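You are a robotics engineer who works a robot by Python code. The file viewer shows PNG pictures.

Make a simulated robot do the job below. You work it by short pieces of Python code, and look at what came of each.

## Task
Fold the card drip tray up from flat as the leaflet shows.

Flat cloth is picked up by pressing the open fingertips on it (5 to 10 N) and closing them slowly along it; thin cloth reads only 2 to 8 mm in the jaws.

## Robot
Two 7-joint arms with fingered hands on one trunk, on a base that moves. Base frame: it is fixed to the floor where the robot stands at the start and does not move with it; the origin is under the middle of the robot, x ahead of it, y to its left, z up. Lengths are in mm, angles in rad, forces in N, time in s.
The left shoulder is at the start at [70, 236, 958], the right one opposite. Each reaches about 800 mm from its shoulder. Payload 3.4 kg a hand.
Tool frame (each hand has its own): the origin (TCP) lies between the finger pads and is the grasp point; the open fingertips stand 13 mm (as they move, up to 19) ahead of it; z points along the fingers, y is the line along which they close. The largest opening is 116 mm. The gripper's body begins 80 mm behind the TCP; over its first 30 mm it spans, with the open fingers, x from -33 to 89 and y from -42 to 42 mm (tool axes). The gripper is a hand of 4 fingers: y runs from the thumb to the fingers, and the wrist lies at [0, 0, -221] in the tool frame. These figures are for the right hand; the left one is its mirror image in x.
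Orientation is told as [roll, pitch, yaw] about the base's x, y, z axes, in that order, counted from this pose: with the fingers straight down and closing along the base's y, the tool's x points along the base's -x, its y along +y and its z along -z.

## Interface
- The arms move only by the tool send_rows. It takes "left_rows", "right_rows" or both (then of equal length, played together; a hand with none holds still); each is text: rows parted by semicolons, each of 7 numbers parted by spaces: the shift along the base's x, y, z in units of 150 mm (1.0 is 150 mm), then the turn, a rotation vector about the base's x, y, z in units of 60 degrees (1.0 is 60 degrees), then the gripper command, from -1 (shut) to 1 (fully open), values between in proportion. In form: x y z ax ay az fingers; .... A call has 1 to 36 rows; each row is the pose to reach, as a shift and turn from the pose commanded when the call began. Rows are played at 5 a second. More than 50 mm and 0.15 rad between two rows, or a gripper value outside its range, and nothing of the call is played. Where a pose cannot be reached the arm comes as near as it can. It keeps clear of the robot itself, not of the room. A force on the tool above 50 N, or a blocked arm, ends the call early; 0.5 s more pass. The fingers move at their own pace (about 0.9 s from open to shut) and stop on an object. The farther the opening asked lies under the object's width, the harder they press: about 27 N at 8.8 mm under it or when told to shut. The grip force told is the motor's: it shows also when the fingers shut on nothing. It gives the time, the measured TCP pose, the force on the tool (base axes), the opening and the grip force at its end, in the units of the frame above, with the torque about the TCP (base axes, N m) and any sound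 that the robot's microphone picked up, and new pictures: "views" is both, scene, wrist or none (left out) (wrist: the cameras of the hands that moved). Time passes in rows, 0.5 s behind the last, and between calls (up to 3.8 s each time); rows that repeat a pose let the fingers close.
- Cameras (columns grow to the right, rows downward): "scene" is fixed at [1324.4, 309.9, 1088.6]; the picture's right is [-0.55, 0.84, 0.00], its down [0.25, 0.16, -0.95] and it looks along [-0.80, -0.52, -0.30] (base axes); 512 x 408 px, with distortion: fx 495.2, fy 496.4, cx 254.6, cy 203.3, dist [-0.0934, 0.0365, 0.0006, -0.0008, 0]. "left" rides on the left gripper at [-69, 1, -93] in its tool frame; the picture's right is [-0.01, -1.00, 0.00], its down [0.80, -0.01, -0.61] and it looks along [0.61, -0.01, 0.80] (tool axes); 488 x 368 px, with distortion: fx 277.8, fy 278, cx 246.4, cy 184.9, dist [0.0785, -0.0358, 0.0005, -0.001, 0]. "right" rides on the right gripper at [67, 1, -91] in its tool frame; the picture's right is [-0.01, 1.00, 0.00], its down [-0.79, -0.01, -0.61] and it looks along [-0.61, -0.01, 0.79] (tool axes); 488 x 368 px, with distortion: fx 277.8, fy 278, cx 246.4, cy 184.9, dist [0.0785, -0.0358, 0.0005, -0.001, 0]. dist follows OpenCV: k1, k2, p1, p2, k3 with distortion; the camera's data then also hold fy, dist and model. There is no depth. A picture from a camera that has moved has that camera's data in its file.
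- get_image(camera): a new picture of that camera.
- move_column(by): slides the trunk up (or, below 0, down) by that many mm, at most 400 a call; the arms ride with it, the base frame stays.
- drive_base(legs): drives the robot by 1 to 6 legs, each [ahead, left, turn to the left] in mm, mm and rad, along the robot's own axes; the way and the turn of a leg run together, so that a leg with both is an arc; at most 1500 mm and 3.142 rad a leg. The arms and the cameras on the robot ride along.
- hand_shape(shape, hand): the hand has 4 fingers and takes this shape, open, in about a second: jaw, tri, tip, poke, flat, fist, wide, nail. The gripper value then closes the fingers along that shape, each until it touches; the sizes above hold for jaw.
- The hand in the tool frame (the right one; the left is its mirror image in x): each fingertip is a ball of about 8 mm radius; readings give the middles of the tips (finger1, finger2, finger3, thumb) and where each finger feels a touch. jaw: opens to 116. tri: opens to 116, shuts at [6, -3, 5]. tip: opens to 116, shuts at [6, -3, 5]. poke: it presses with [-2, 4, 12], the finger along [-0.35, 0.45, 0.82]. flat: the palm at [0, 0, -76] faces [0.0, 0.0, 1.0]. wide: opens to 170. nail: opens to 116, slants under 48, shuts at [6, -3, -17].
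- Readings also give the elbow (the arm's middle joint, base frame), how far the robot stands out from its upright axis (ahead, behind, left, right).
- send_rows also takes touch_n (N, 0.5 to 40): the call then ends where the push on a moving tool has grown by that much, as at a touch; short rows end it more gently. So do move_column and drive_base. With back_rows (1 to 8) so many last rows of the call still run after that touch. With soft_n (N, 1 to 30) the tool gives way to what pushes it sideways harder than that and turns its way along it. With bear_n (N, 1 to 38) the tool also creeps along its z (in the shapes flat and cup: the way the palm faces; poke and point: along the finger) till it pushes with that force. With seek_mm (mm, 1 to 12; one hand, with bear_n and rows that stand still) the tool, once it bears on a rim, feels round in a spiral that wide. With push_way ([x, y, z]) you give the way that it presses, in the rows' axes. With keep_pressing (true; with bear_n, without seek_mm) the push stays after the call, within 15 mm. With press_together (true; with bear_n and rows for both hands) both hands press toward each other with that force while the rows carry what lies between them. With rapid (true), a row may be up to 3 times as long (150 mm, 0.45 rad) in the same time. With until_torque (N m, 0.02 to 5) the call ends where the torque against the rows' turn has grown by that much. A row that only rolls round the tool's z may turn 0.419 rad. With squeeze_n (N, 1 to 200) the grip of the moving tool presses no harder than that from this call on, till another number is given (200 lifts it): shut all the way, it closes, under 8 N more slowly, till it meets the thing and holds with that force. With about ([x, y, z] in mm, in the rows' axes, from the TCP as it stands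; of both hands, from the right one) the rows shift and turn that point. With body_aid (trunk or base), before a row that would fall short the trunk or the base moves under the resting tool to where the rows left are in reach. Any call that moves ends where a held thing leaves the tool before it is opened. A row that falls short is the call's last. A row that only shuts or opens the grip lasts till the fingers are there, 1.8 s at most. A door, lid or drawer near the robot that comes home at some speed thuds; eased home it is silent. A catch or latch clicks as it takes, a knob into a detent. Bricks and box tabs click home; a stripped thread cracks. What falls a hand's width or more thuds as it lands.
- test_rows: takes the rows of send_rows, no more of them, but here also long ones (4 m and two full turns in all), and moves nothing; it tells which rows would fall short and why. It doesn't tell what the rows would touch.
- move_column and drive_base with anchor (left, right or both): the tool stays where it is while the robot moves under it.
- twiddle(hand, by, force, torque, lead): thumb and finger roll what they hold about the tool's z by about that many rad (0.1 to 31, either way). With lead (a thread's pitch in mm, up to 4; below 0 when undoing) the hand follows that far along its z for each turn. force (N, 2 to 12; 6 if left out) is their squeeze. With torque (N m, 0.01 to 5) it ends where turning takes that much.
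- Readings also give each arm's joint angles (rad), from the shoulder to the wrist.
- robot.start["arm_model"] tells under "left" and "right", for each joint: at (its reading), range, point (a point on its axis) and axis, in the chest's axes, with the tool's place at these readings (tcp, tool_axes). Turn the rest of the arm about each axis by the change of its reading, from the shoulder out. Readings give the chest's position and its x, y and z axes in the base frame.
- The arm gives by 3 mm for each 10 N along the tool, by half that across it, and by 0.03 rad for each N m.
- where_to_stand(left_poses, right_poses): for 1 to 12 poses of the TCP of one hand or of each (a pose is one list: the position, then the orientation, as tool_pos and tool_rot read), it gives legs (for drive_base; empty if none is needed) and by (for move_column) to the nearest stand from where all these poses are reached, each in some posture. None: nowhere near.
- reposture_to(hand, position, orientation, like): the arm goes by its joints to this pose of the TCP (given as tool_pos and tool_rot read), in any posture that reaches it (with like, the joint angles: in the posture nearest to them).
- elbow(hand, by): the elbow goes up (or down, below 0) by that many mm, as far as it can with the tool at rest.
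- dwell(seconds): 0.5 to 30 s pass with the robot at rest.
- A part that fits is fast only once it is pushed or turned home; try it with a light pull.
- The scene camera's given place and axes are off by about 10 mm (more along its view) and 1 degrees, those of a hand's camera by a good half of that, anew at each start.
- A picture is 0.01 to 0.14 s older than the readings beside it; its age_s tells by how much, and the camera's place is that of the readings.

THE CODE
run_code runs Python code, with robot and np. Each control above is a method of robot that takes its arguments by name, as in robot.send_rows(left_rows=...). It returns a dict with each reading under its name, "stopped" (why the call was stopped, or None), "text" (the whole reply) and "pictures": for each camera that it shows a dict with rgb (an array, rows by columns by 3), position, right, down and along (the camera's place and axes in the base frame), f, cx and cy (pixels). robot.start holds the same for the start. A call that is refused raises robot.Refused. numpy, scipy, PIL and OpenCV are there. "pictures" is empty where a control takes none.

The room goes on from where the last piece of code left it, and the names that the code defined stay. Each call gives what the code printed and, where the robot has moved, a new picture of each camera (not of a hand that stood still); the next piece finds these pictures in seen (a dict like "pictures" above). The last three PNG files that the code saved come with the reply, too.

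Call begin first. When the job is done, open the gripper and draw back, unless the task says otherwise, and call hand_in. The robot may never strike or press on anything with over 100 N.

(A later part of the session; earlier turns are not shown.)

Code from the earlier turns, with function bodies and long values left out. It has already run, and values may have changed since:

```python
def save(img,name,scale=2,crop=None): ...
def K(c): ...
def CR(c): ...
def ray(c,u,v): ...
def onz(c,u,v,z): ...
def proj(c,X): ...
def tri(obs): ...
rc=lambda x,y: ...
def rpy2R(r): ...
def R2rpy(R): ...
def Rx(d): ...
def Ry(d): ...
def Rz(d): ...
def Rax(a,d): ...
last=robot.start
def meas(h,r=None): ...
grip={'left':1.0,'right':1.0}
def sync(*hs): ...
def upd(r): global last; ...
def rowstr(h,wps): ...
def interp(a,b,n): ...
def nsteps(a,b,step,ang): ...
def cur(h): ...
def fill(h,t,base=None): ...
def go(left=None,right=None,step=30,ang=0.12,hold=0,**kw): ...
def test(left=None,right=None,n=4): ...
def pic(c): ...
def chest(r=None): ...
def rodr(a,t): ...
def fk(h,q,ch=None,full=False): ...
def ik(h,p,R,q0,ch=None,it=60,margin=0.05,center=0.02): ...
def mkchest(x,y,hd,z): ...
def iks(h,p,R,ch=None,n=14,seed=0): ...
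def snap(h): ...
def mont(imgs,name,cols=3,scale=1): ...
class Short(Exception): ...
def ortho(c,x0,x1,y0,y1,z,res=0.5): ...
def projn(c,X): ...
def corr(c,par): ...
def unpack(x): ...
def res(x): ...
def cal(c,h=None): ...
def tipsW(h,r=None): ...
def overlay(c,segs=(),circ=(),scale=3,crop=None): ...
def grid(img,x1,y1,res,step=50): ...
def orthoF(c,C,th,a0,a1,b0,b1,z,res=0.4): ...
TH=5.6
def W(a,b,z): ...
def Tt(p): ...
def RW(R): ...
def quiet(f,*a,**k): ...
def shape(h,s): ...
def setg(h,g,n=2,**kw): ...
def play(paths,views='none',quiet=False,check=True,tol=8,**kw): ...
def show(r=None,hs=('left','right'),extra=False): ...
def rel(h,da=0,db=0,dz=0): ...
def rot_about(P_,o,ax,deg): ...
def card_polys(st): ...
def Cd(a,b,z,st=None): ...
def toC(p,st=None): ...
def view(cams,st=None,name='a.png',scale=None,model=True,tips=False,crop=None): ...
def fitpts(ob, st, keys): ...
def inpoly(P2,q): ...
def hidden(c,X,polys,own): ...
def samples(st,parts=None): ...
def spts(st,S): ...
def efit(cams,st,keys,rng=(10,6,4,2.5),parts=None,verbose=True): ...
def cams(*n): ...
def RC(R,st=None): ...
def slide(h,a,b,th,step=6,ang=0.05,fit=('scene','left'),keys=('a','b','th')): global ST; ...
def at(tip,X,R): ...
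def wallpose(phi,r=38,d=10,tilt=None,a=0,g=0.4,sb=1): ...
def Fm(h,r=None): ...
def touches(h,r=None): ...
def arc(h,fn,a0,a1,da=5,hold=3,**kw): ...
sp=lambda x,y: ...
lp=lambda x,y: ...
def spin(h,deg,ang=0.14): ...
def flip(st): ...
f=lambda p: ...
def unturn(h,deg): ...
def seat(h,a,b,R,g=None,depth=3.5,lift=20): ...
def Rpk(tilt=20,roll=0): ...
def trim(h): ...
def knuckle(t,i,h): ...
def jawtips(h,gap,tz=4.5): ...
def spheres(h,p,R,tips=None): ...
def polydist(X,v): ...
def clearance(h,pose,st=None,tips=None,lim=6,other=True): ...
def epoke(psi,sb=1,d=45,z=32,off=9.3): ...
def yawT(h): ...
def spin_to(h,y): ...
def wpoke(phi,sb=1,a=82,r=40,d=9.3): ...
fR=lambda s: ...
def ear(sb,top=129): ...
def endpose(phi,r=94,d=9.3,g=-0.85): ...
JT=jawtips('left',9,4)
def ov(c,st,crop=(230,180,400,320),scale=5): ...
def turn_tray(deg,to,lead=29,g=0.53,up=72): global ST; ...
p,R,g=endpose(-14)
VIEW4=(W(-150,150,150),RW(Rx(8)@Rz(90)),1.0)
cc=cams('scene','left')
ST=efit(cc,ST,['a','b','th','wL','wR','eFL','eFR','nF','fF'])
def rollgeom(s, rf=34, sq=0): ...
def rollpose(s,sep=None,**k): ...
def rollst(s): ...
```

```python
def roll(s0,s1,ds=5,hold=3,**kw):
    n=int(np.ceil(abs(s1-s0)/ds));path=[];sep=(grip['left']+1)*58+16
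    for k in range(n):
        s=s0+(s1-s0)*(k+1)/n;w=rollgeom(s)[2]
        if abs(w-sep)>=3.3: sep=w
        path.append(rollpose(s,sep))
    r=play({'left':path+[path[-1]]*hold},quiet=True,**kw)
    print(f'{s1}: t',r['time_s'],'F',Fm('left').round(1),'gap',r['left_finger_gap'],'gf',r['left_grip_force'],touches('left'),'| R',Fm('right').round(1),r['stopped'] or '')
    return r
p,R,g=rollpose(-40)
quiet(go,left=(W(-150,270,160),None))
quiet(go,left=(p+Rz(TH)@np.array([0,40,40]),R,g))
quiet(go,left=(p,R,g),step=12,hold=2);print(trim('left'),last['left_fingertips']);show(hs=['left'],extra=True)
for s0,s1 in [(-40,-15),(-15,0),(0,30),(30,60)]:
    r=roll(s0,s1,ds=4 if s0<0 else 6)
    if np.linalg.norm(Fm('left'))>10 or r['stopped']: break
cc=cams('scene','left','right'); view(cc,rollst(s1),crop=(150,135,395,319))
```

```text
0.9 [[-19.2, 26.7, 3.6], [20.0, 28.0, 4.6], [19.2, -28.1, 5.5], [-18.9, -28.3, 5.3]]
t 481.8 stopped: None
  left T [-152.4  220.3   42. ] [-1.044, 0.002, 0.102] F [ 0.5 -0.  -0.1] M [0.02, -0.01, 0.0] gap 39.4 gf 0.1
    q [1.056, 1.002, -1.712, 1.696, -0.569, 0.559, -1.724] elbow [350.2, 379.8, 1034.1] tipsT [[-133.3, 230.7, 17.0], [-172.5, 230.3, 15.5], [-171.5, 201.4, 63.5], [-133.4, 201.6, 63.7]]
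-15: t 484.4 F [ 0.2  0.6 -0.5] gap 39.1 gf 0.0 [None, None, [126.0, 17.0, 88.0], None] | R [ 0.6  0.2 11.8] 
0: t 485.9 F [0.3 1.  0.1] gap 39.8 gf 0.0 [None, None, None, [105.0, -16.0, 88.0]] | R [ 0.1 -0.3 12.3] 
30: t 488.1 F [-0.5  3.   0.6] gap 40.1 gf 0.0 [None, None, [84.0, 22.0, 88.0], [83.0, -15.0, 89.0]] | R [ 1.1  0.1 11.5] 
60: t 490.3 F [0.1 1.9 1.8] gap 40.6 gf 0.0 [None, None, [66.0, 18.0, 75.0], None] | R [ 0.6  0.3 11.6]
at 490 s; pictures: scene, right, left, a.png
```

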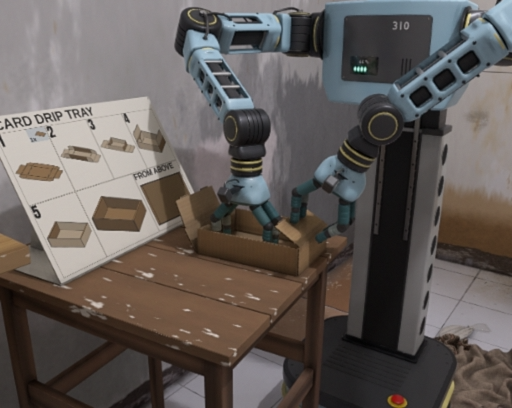

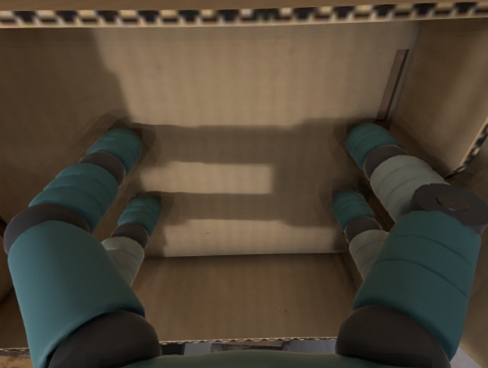

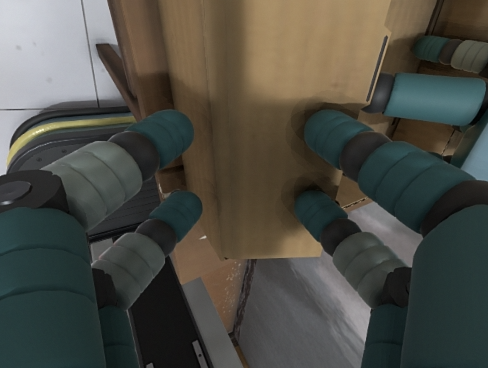

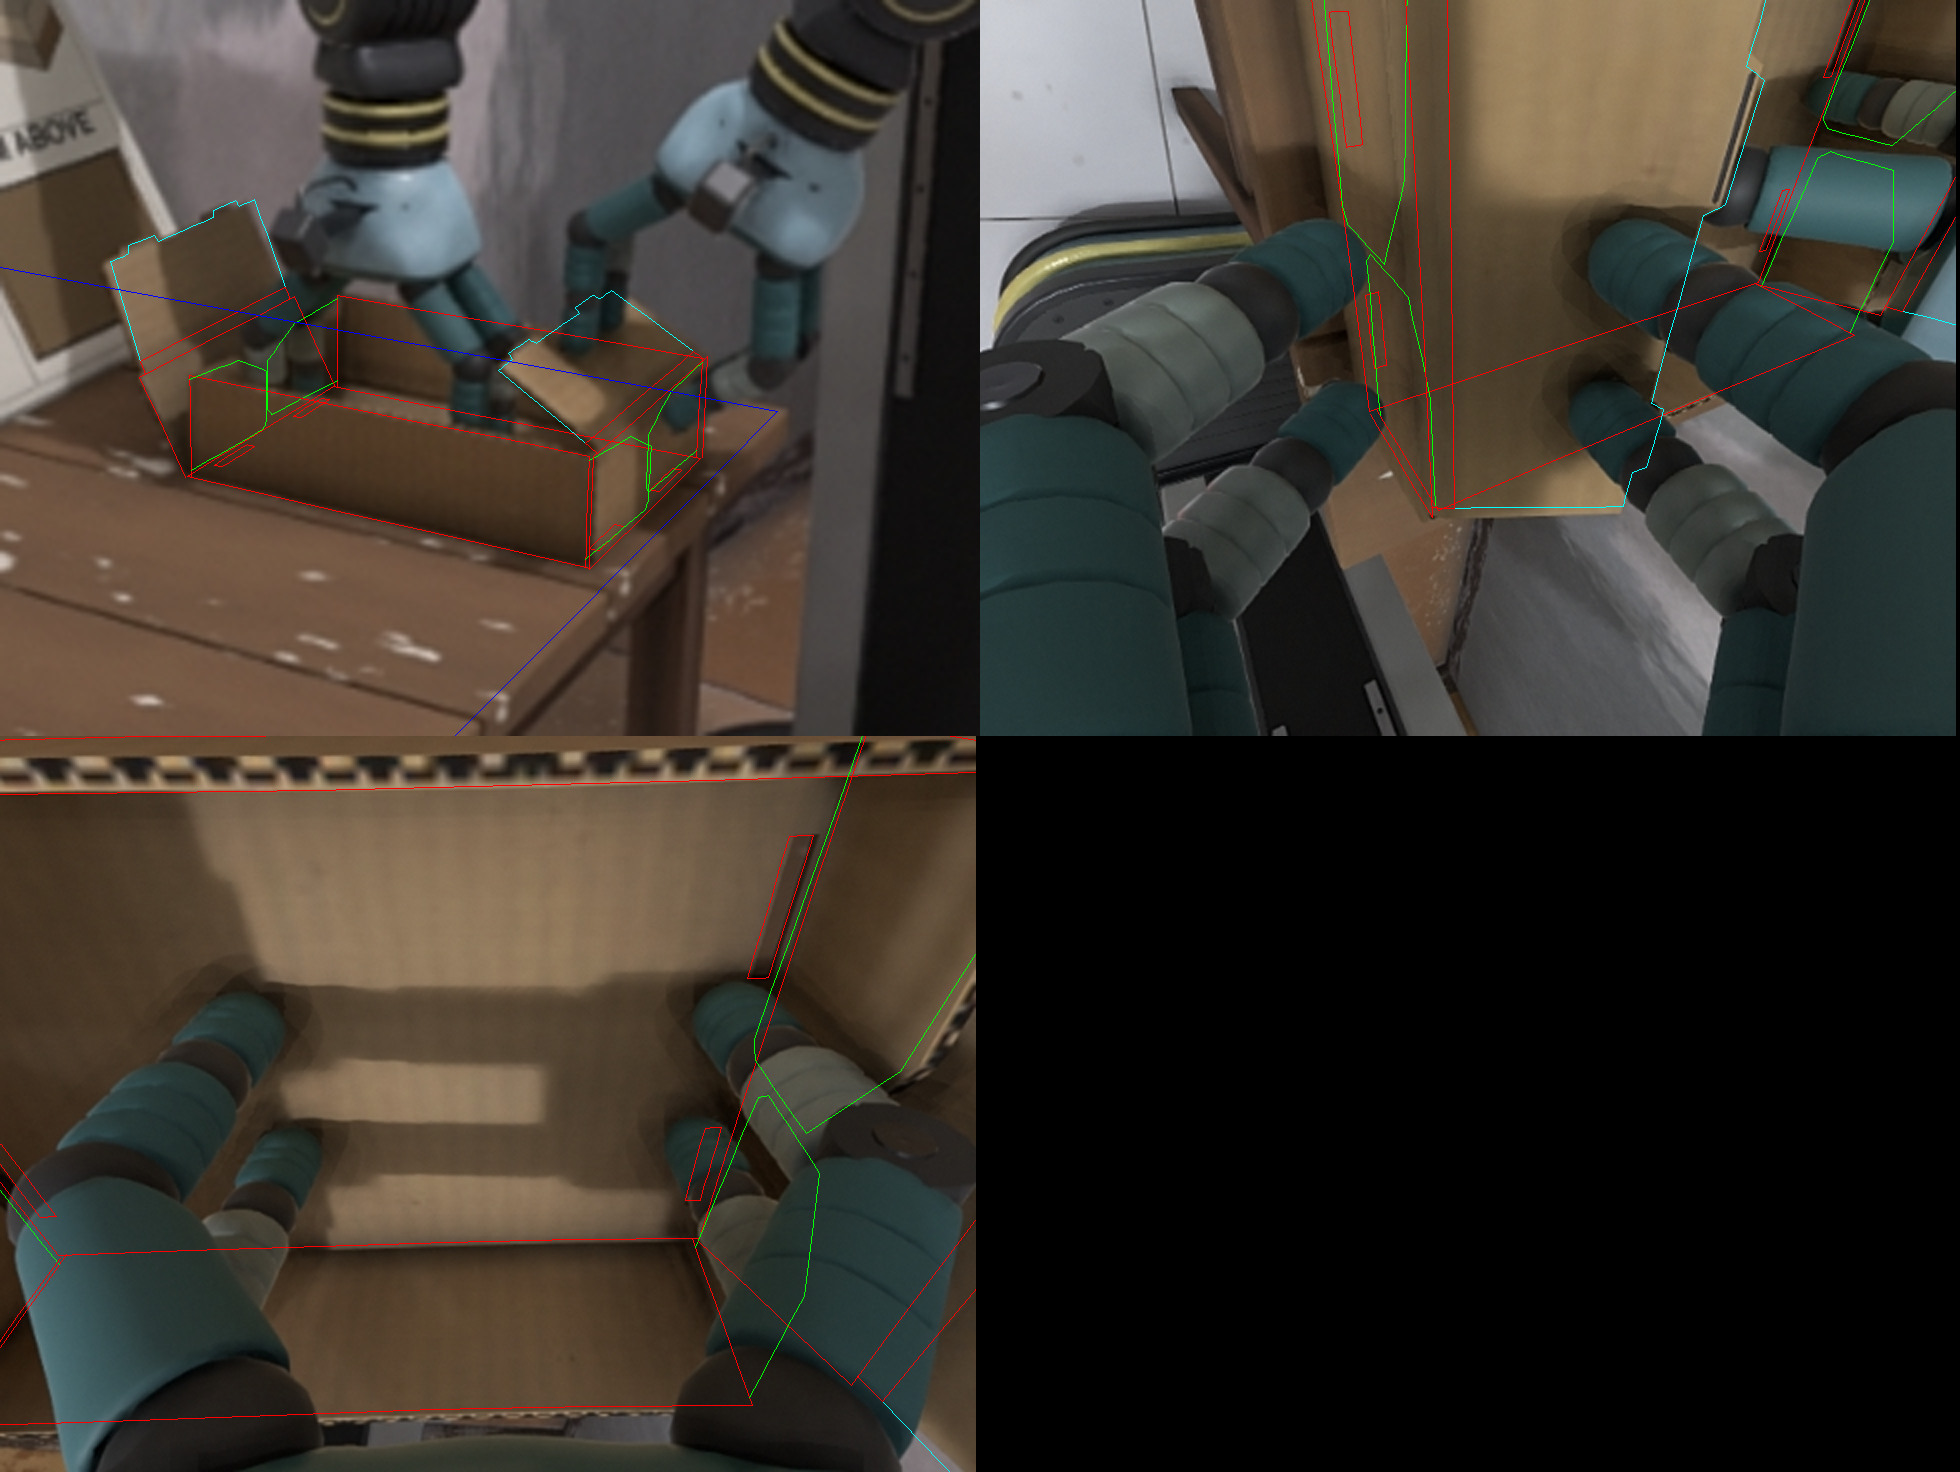

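```python
for s0,s1 in [(60,85),(85,100),(100,118),(118,135)]:
    r=roll(s0,s1,ds=5,squeeze_n=15)
    if np.linalg.norm(Fm('left'))>12 or r['stopped']: break
cc=cams('scene','left'); view(cc,rollst(s1),crop=(150,135,395,319))
```

```text
85: t 492.0 F [-0.5  0.8  1.8] gap 40.7 gf 0.0 [None, None, [57.0, 18.0, 60.0], None] | R [ 0.4  0.6 12.1] 
100: t 493.3 F [0.2 1.1 1.8] gap 40.5 gf 0.0 [None, None, [58.0, 15.0, 49.0], None] | R [ 0.8  0.7 12.2] 
   > stopped in row 6 (left hand): the held thing left the tool; the commanded pose is now the measured one
118: t 494.9 F [0.3 7.  5.1] gap 38.2 gf 0.0 [None, None, None, [64.0, -22.0, 43.0]] | R [-0.1 -2.  11.8] stopped in row 6 (left hand): the held thing left the tool; the commanded pose is now the measured one
at 495 s; pictures: scene, left, a.png
```

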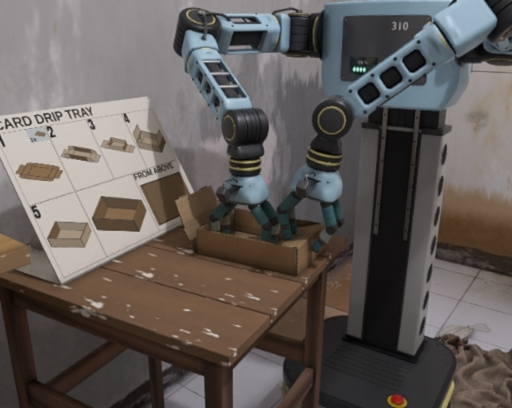

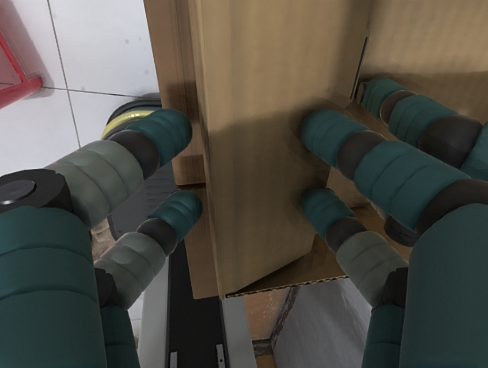

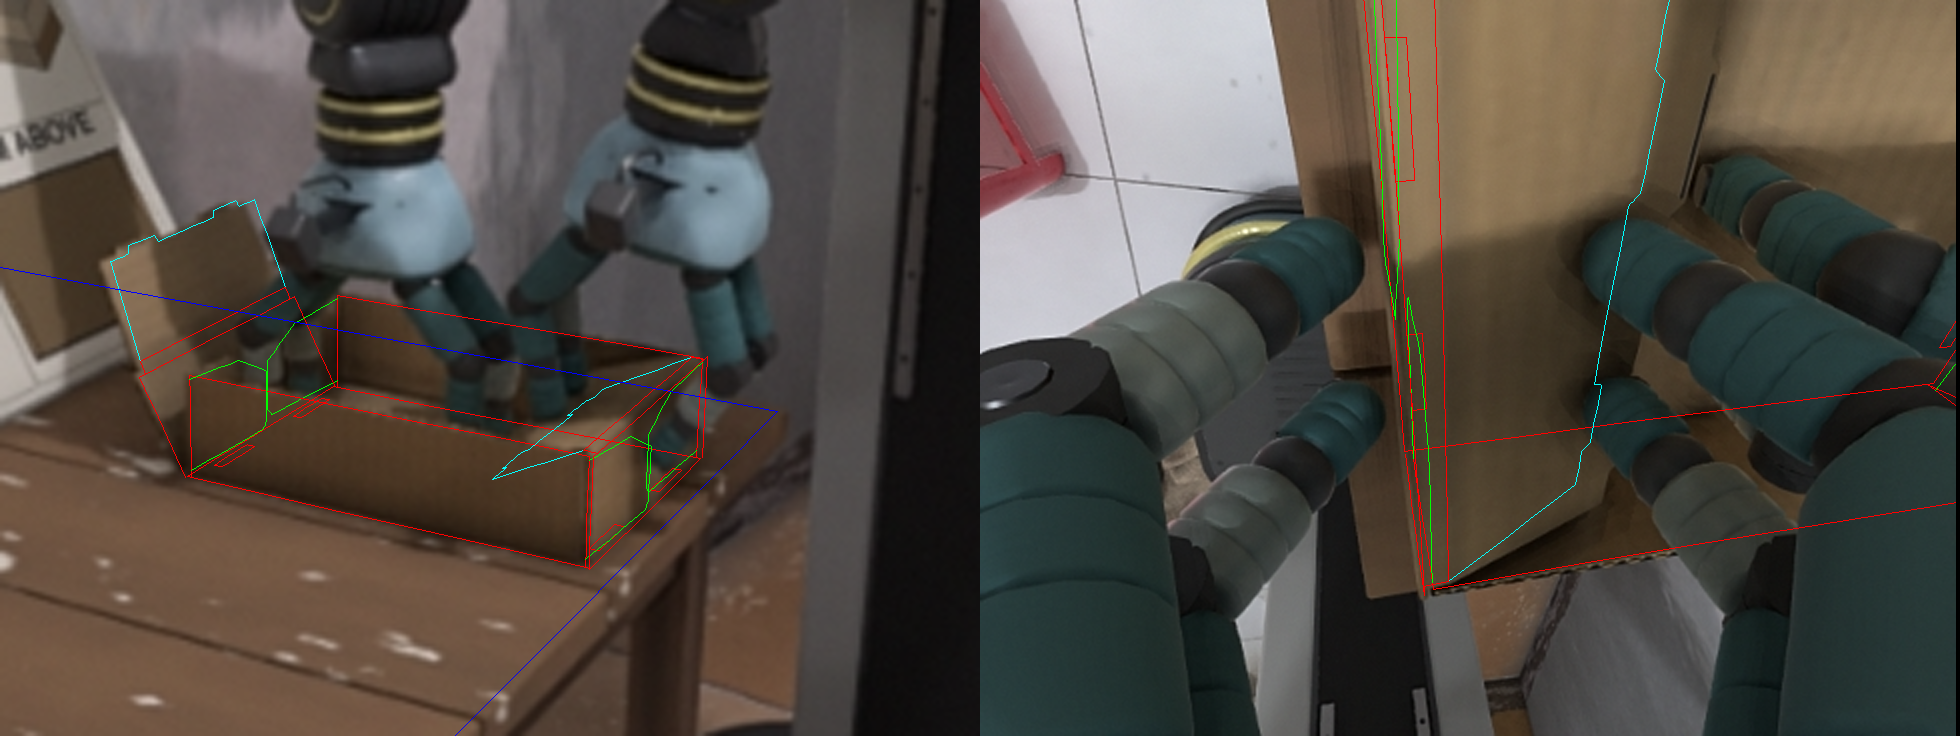

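```python
r=upd(robot.dwell(seconds=0.6)); show(); print(touches('left'),toC(tipsW('left')).round(1))
cc=cams('scene','left','right')
s2=efit(cc,dict(ST,nF=90,sF=90,fF=20),['a','b','th','wL','wR','nF','sF','fF'])
view(cc[:2],s2,crop=(150,135,395,319),tips=True)
print(toC(tipsW('left'),s2).round(1))
```

```text
t 495.6 stopped: None
  left T [-148.6  123.4   47.5] [-0.186, -0.002, 0.107] F [-0.5 -0.5  1.6] M [-0.04, 0.01, -0.01] gap 37.0 gf 0.1 left_touch:[None, None, [18.3, -24.7, 11.7], [-19.4, -23.8, 10.4]]
  right T [-153.    -3.7   13.6] [-0.004, -0.001, -3.041] F [-0.8 -0.1  1.6] M [-0.15, 0.04, -0.06] gap 87.7 gf 0.0 right_touch:[None, [-19.0, 57.3, 11.8], None, None]
[None, None, [63.0, 15.0, 41.0], [64.0, -23.0, 43.0]] [[115.7 -22.   38.6]
 [114.1  15.4  39.4]
 [ 60.9  14.9  49.1]
 [ 62.7 -22.7  48. ]]
fit n 260 med 0.37 {'a': -151.7, 'b': 34.9, 'th': 90.2, 'wR': 88.4, 'wL': 84.0, 'eFL': 91.2, 'eFR': 86.9, 'eNL': 87.0, 'eNR': 91.4, 'nN': 61.9, 'sN': 4, 'fN': 4, 'nF': 91.0, 'sF': 81.9, 'fF': 24.5}
[[114.9 -21.8  38.6]
 [113.1  15.6  39.4]
 [ 59.9  14.9  49.1]
 [ 61.8 -22.6  48. ]]
at 496 s; pictures: scene, a.png
```

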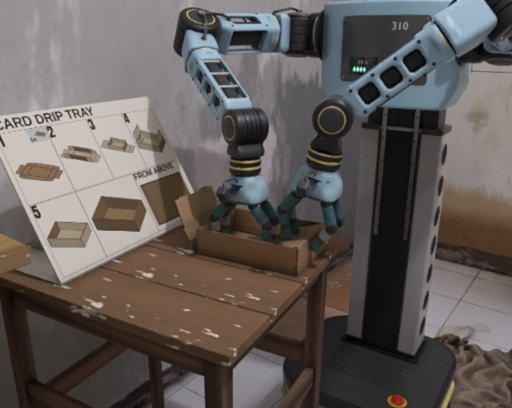

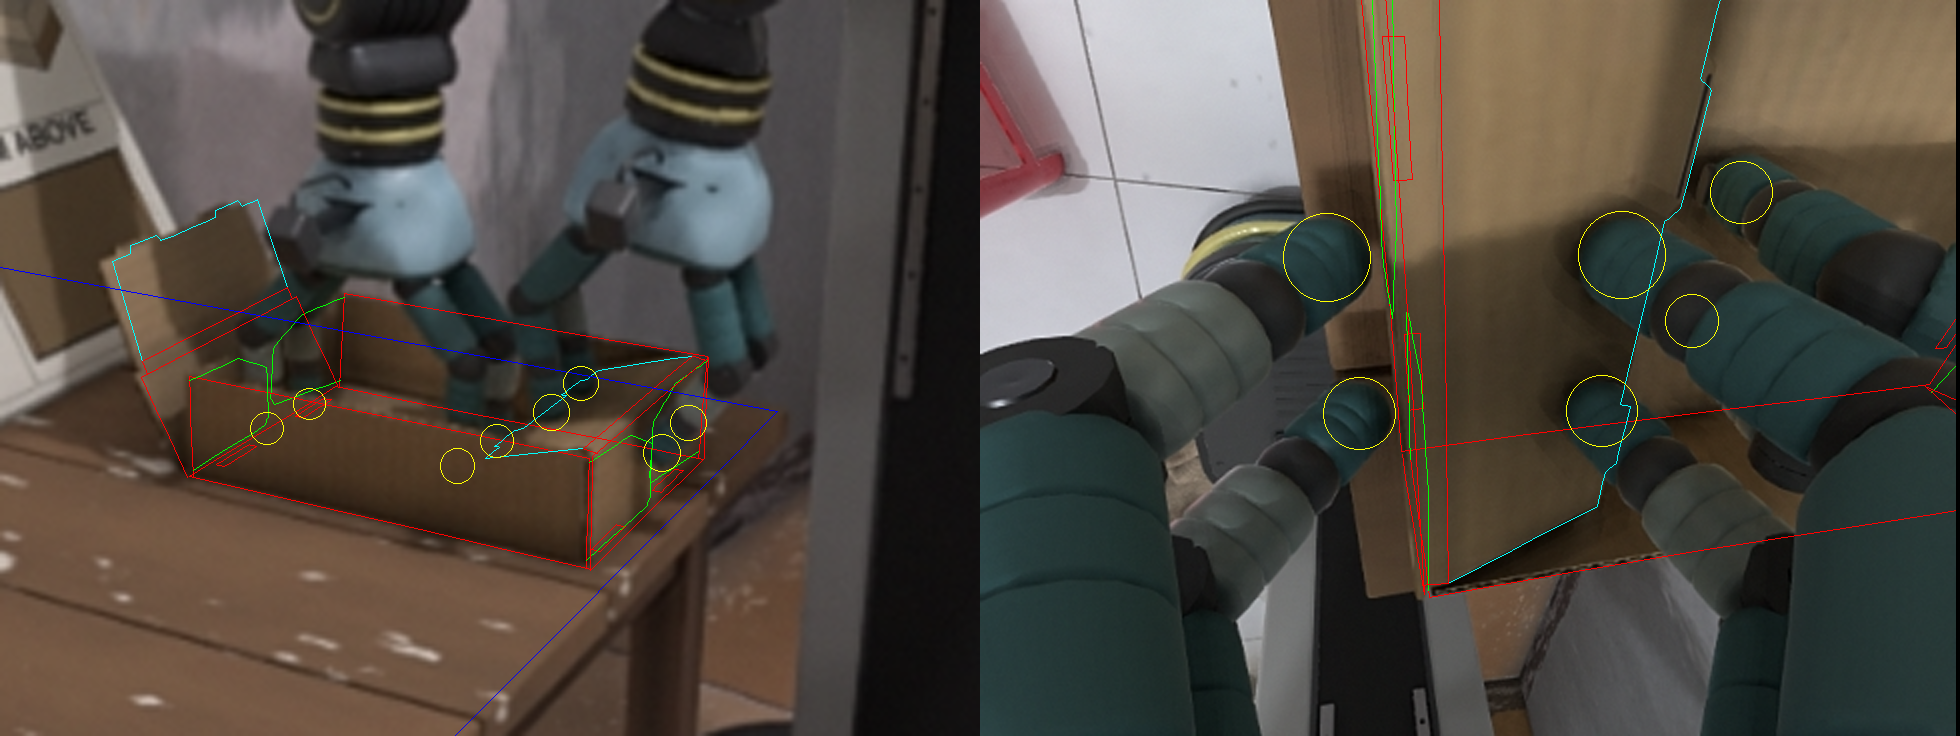

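```python
sync('right'); ST.update(a=-151,b=34.9)
for s0,s1 in [(108,122),(122,136),(136,150)]:
    r=roll(s0,s1,ds=5,squeeze_n=15)
    if np.linalg.norm(Fm('left'))>12 or r['stopped']: break
cc=cams('scene','left'); view(cc,rollst(s1),crop=(150,135,395,319),tips=True)
```

```text
122: t 496.9 F [ 1.2 -0.7  2.9] gap 36.3 gf 0.1 [None, None, [64.0, 20.0, 36.0], [65.0, -19.0, 36.0]] | R [-0.5 -0.6  2.2] 
136: t 498.4 F [ 0.7 -0.1  3.6] gap 32.5 gf 1.0 [None, None, [73.0, 20.0, 29.0], [72.0, -18.0, 30.0]] | R [0.  0.4 1.7] 
150: t 500.2 F [ 0.2 -0.   2.1] gap 27.2 gf 1.0 [None, None, [77.0, 20.0, 24.0], [76.0, -18.0, 23.0]] | R [-0.  -0.1  1.9]
at 500 s; pictures: scene, left, a.png
```

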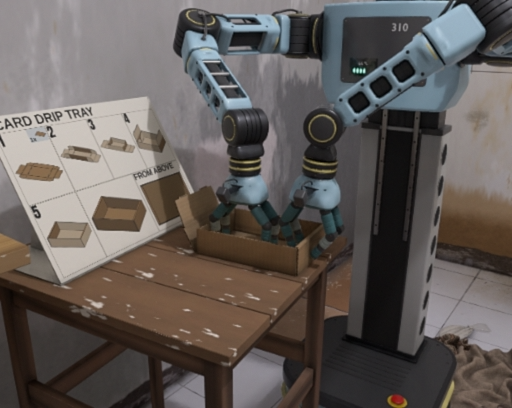

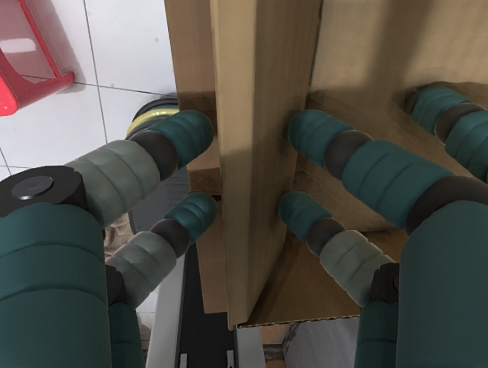

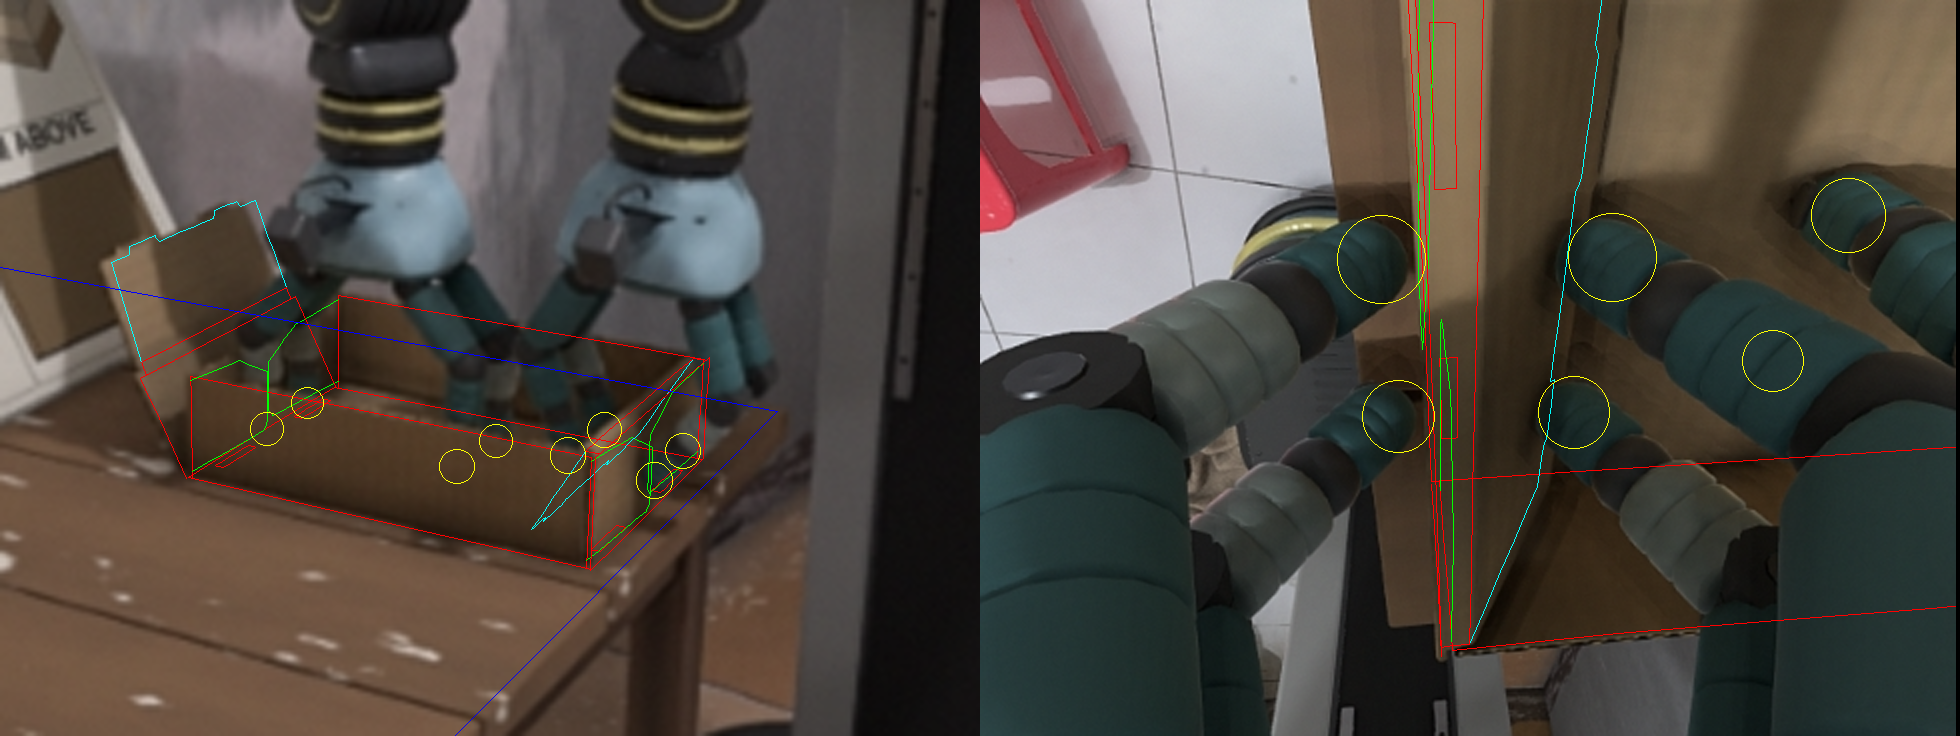

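```python
for s0,s1 in [(150,162),(162,172),(172,180)]:
    r=roll(s0,s1,ds=4,squeeze_n=15,hold=4)
    if np.linalg.norm(Fm('left'))>12 or r['stopped']: break
print(r['text'])
cc=cams('scene','left'); view(cc,rollst(s1),crop=(150,135,395,319),tips=True)
```

```text
162: t 502.1 F [ 1.5 -0.3  4.3] gap 23.5 gf 13.7 [[104.0, -18.0, 22.0], [104.0, 20.0, 21.0], [83.0, 20.0, 21.0], [83.0, -18.0, 21.0]] | R [-0.2  0.   2.2] 
172: t 504.0 F [ 0.5 -5.2  9.2] gap 24.3 gf 15.4 [[104.0, -17.0, 24.0], [103.0, 21.0, 25.0], [84.0, 21.0, 23.0], [83.0, -17.0, 23.0]] | R [0.1 2.2 1.9] 
180: t 505.4 F [ 1.6 -7.9 11. ] gap 24.8 gf 15.1 [[106.0, -17.0, 23.0], [106.0, 20.0, 23.0], [85.0, 21.0, 22.0], [85.0, -17.0, 22.0]] | R [-0.4  4.   2.2] 
time_s: 505.4
left_tool_pos: [573.4, -67.7, 745.0]
left_tool_rot: [-0.01, 0.0, 0.108]
left_contact_force: [2.9, -8.5, 10.7]
left_mean force: [2.34, -7.75, 10.97]
left_wrist_torque: [-0.27, 0.02, 0.05]
left_finger_gap: 24.8
left_grip_force: 15.1
left_shape: jaw
left_fingertips: [[-18.6, 14.1, 1.8], [18.7, 14.5, 1.9], [20.2, -16.3, 2.9], [-19.1, -17.1, 2.9]]
left_touch: [[-18.9, 9.0, 2.1], [18.6, 9.2, 2.3], [19.6, -12.3, 4.0], [-19.0, -12.1, 3.8]]
left_joint angles: [1.721, 0.072, -2.258, 1.501, -1.326, 0.908, -0.169]
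left_elbow: [475.9, 166.7, 1150.2]
right_tool_pos: [587.3, -202.3, 733.7]
right_tool_rot: [-0.002, 0.001, -3.039]
right_contact_force: [-1.6, 3.7, 2.2]
right_mean force: [-0.76, 3.91, 2.22]
right_wrist_torque: [-0.23, 0.01, 0.05]
right_finger_gap: 88.2
right_grip_force: 0.1
right_shape: wide
right_fingertips: [[19.4, 52.8, 5.5], [-19.4, 52.0, 5.3], [-19.5, -53.1, 5.4], [19.2, -51.3, 4.6]]
right_touch: [[18.4, 64.1, -27.5], [-17.6, 56.6, 12.0], -, -]
right_joint angles: [1.623, 0.517, -2.168, 1.669, -1.583, 0.997, -0.531]
right_elbow: [449.6, -423.1, 1119.5]
left joints allow a turn about the tool's z of: [2.793, -3.316]
trunk travel left (down, up): [-632.0, 308.0]
robot x, y, heading: [134.1, -71.3, 0.005]
stands out: [551.0, 263.0, 303.0, 427.0]
chest position: [134.5, -71.2, 1123.9]
chest axes: [[1.0, -0.0002, -0.0021], [0.0002, 1.0, 0.0011], [0.0021, -0.0011, 1.0]]
at 505 s; pictures: scene, left, a.png
```

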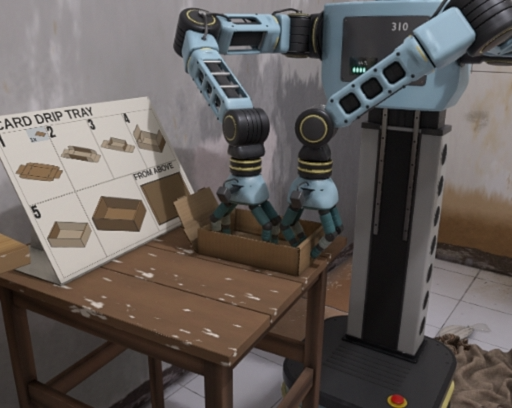

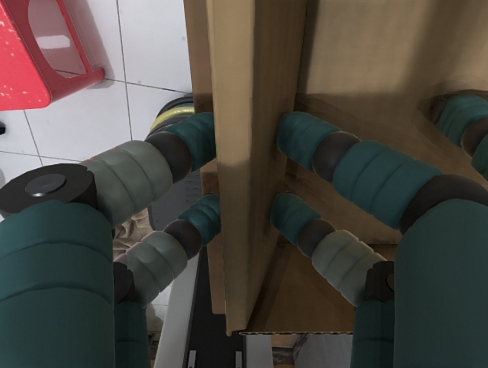

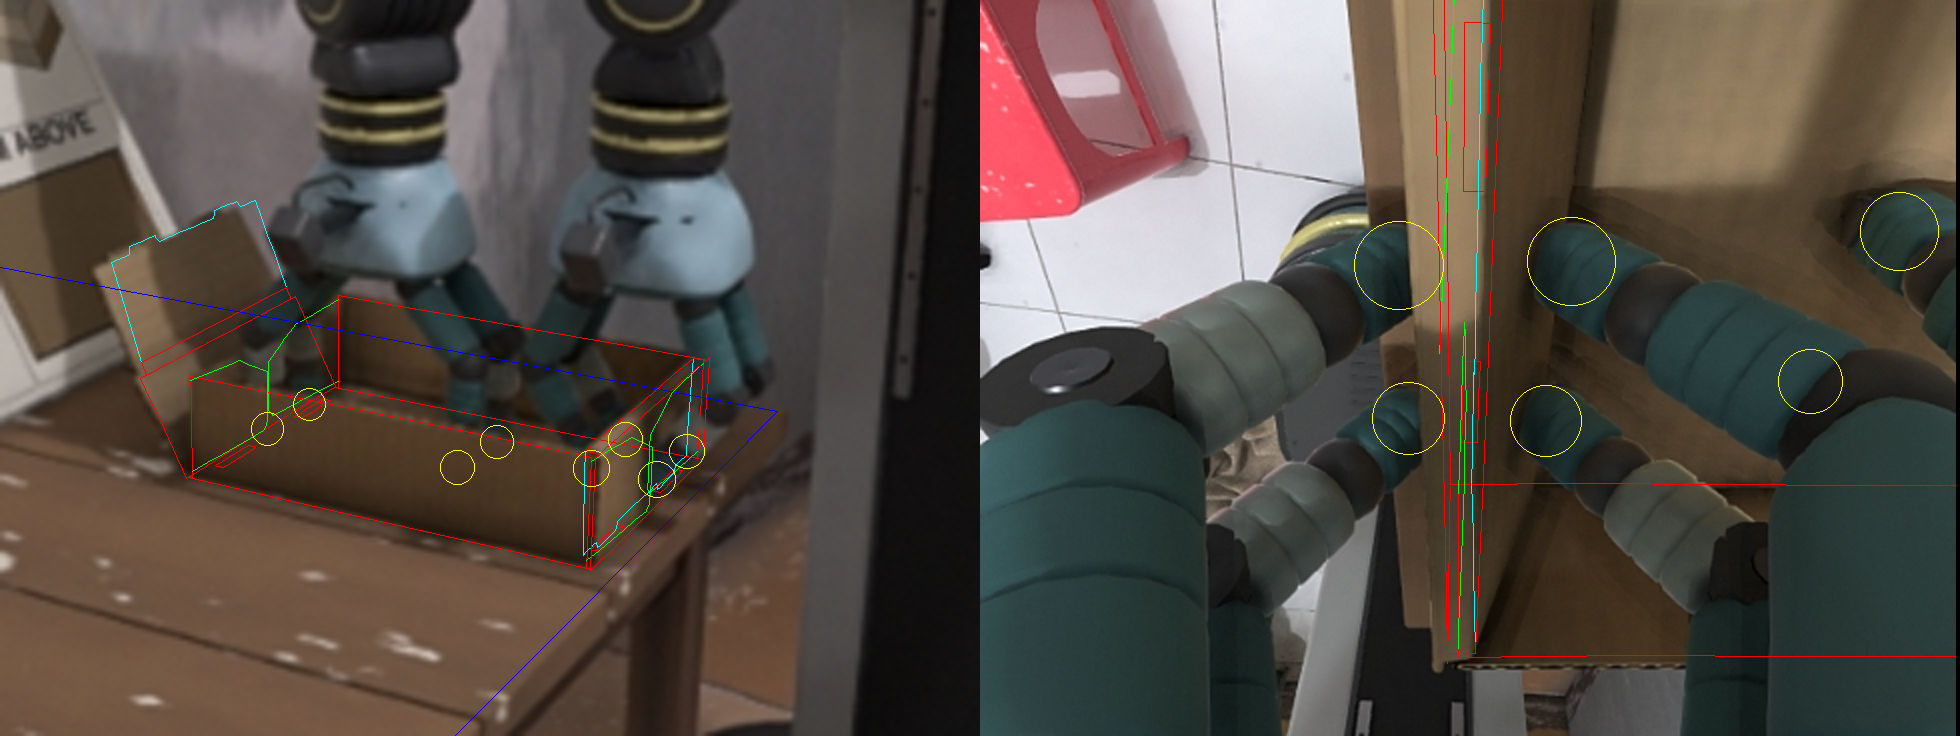

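```python
def st_(tag=''):
    r=last;print(tag,'t',r['time_s'],'F',Fm('left').round(1),'M',r['left_wrist_torque'],'gap',r['left_finger_gap'],'gf',r['left_grip_force'],touches('left'),'| R',Fm('right').round(1),r['stopped'] or '')
go(left=(rel('left',db=-2.5,dz=4),None),step=1.5,hold=4,quiet=True); st_()
p,R,g=cur('left')
go(left=(p+[0,0,1.0],Rz(TH)@Rx(-4)@Rz(-TH)@R),ang=0.02,hold=4,quiet=True); st_()
c=cams('left')[0]; save(c['rgb'],'a.png',3)
```

```text
t 507.1 F [ 1.1 -4.2  4.6] M [-0.22, -0.04, 0.03] gap 23.9 gf 14.8 [[106.0, -18.0, 23.0], [105.0, 20.0, 24.0], [86.0, 21.0, 21.0], [85.0, -17.0, 21.0]] | R [-0.7  4.4  0.8] 
 t 509.1 F [ 0.5 -2.8  1.4] M [-0.04, -0.06, 0.08] gap 23.1 gf 15.0 [[105.0, -18.0, 24.0], [105.0, 21.0, 24.0], [85.0, 20.0, 23.0], [84.0, -18.0, 23.0]] | R [-0.7  3.5  1.3]
at 509 s; pictures: scene, left, a.png
```

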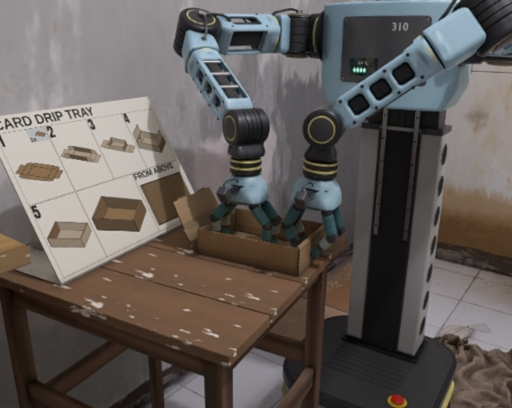

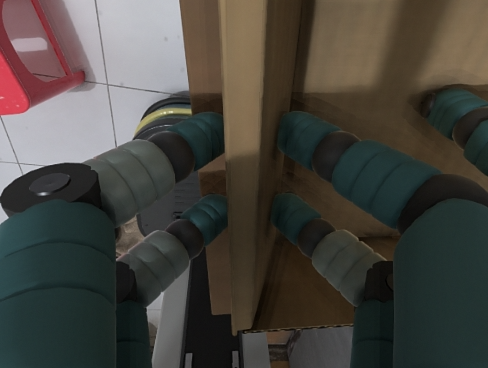

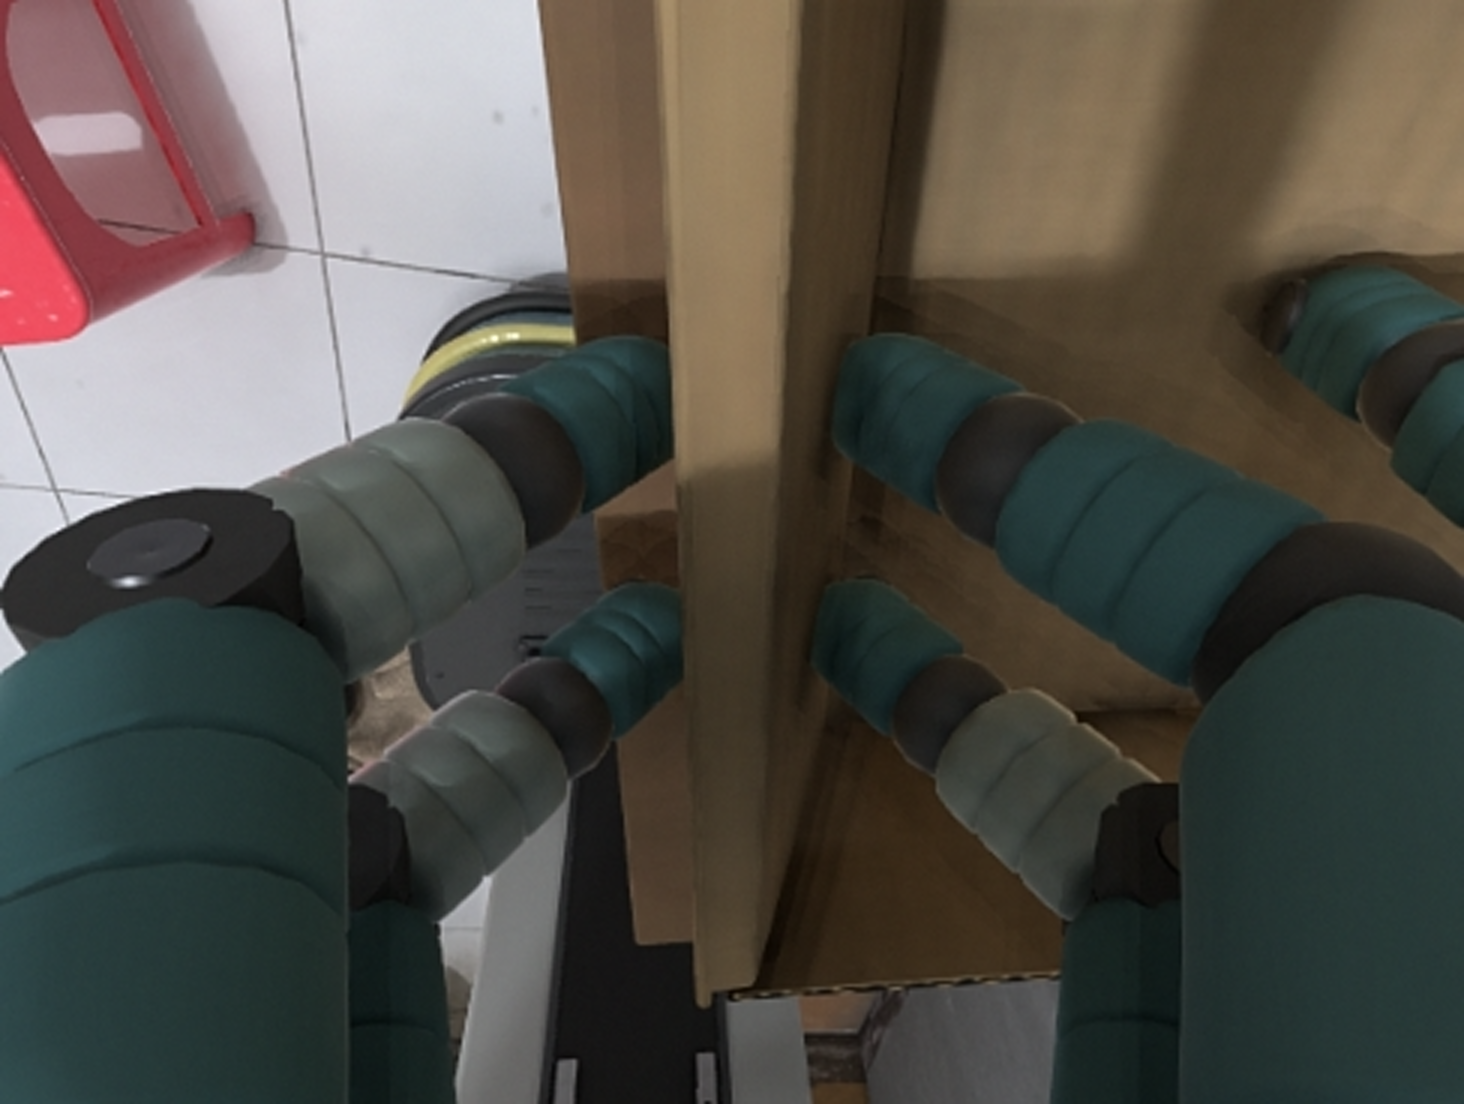

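```python
quiet(go,right=(rel('right',db=4,dz=6),None),step=4)
quiet(go,right=(Cd(-30,0,80),None),step=12)
st_()
VR=(Cd(-35,0,85),RC(Ry(-8)),None)
for k in (0.33,0.66,1):
    print(clearance('right',(VR[0],RC(Ry(-8*k)@Rz(90*(1-k)))),dict(ST,nF=90,sF=90,fF=70),jawtips('right',88),lim=8,other=meas('left')))
```

```text
t 512.3 F [0.4 0.4 1.9] M [-0.06, 0.0, 0.03] gap 22.5 gf 14.7 [[105.0, -18.0, 24.0], [104.0, 21.0, 24.0], [87.0, 20.0, 24.0], [86.0, -18.0, 24.0]] | R [0.5 0.8 0.8] 
{}
{}
{}
at 512 s; pictures: scene, right
```

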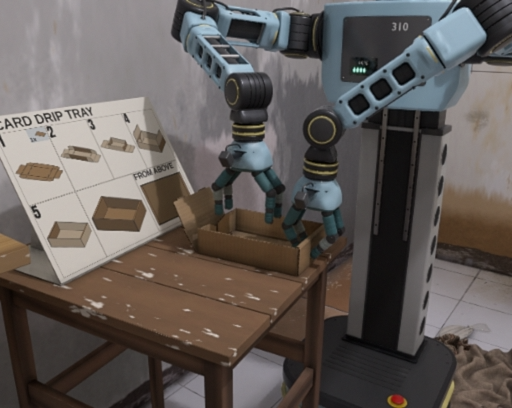

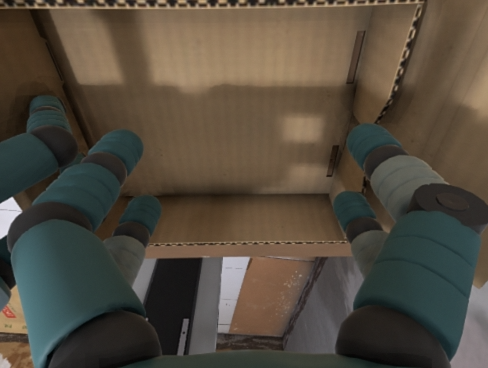

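```python
quiet(go,right=(Cd(-35,0,78),RC(Ry(-8)),0.9),hold=3)
c=cams('right')[0]; save(c['rgb'],'a.png',5,(110,60,390,260)); st_()
```

```text
t 515.7 F [0.3 0.3 1.5] M [-0.06, -0.03, 0.03] gap 22.4 gf 15.5 [[105.0, -18.0, 24.0], [105.0, 21.0, 24.0], [87.0, 20.0, 23.0], [87.0, -18.0, 24.0]] | R [-0.4 -0.3 -0.2]
at 516 s; pictures: scene, right, a.png
```

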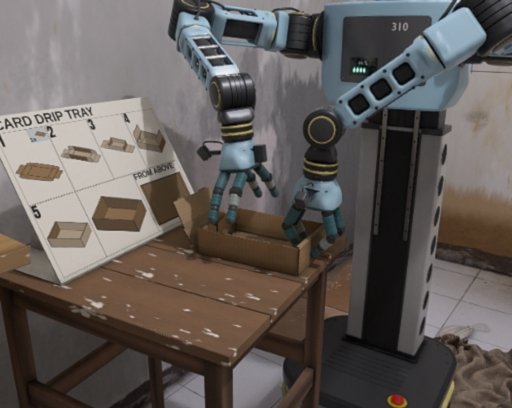

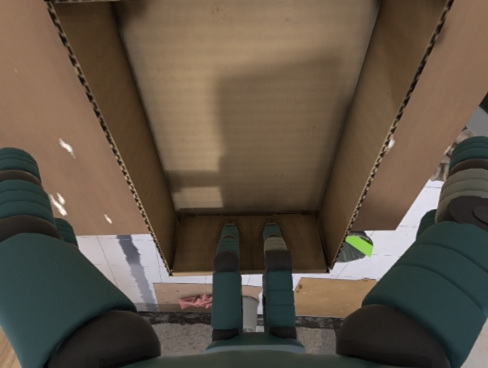

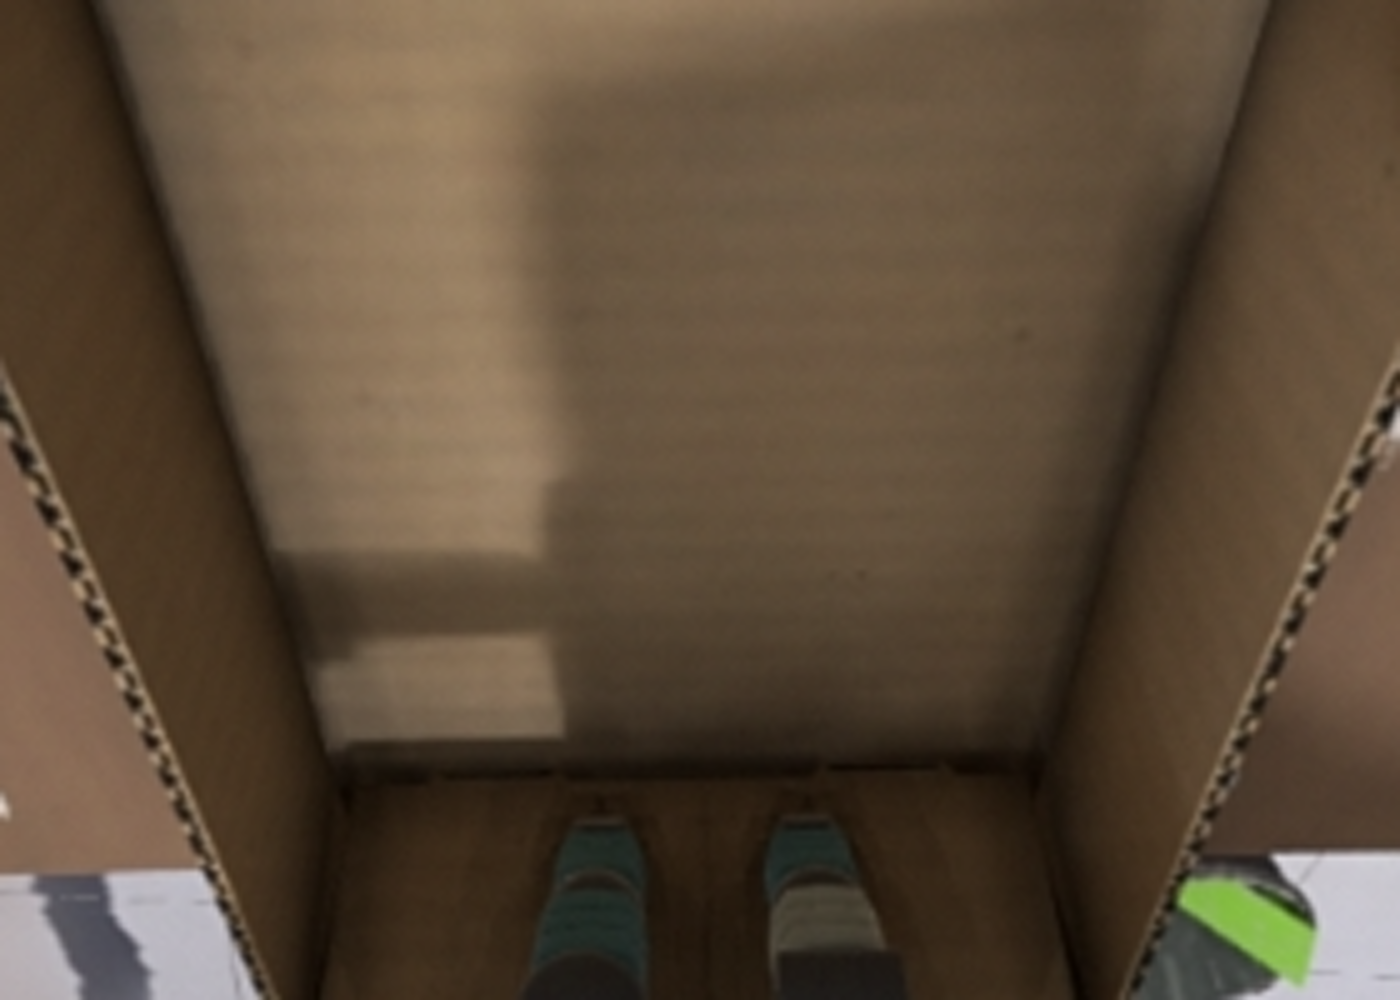

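```python
for sq in (19,23,27):
    r=setg('left',-1,6,squeeze_n=sq,quiet=True); st_(sq)
    if r['left_finger_gap']<15: break
c=cams('right','left'); save(c[0]['rgb'],'a.png',5,(110,140,390,300)); save(c[1]['rgb'],'b.png',2)
```

```text
19 t 517.8 F [-0.1  0.1  0.4] M [-0.06, -0.05, 0.02] gap 20.9 gf 19.3 [[104.0, -16.0, 23.0], [105.0, 21.0, 23.0], [91.0, 20.0, 24.0], [90.0, -17.0, 23.0]] | R [0.2 0.  0. ] 
23 t 519.0 F [0.1 0.1 0.2] M [-0.02, -0.03, 0.0] gap 19.3 gf 23.6 [[102.0, -16.0, 24.0], [104.0, 21.0, 26.0], [93.0, 20.0, 25.0], [91.0, -16.0, 25.0]] | R [-0.1  0.2 -0.1] 
27 t 520.3 F [-0.2  0.1  0.1] M [0.01, 0.03, -0.01] gap 19.3 gf 26.5 [[102.0, -15.0, 24.0], [103.0, 22.0, 25.0], [93.0, 21.0, 25.0], [92.0, -17.0, 26.0]] | R [-0.   0.  -0.1]
at 520 s; pictures: scene, left, a.png, b.png
```

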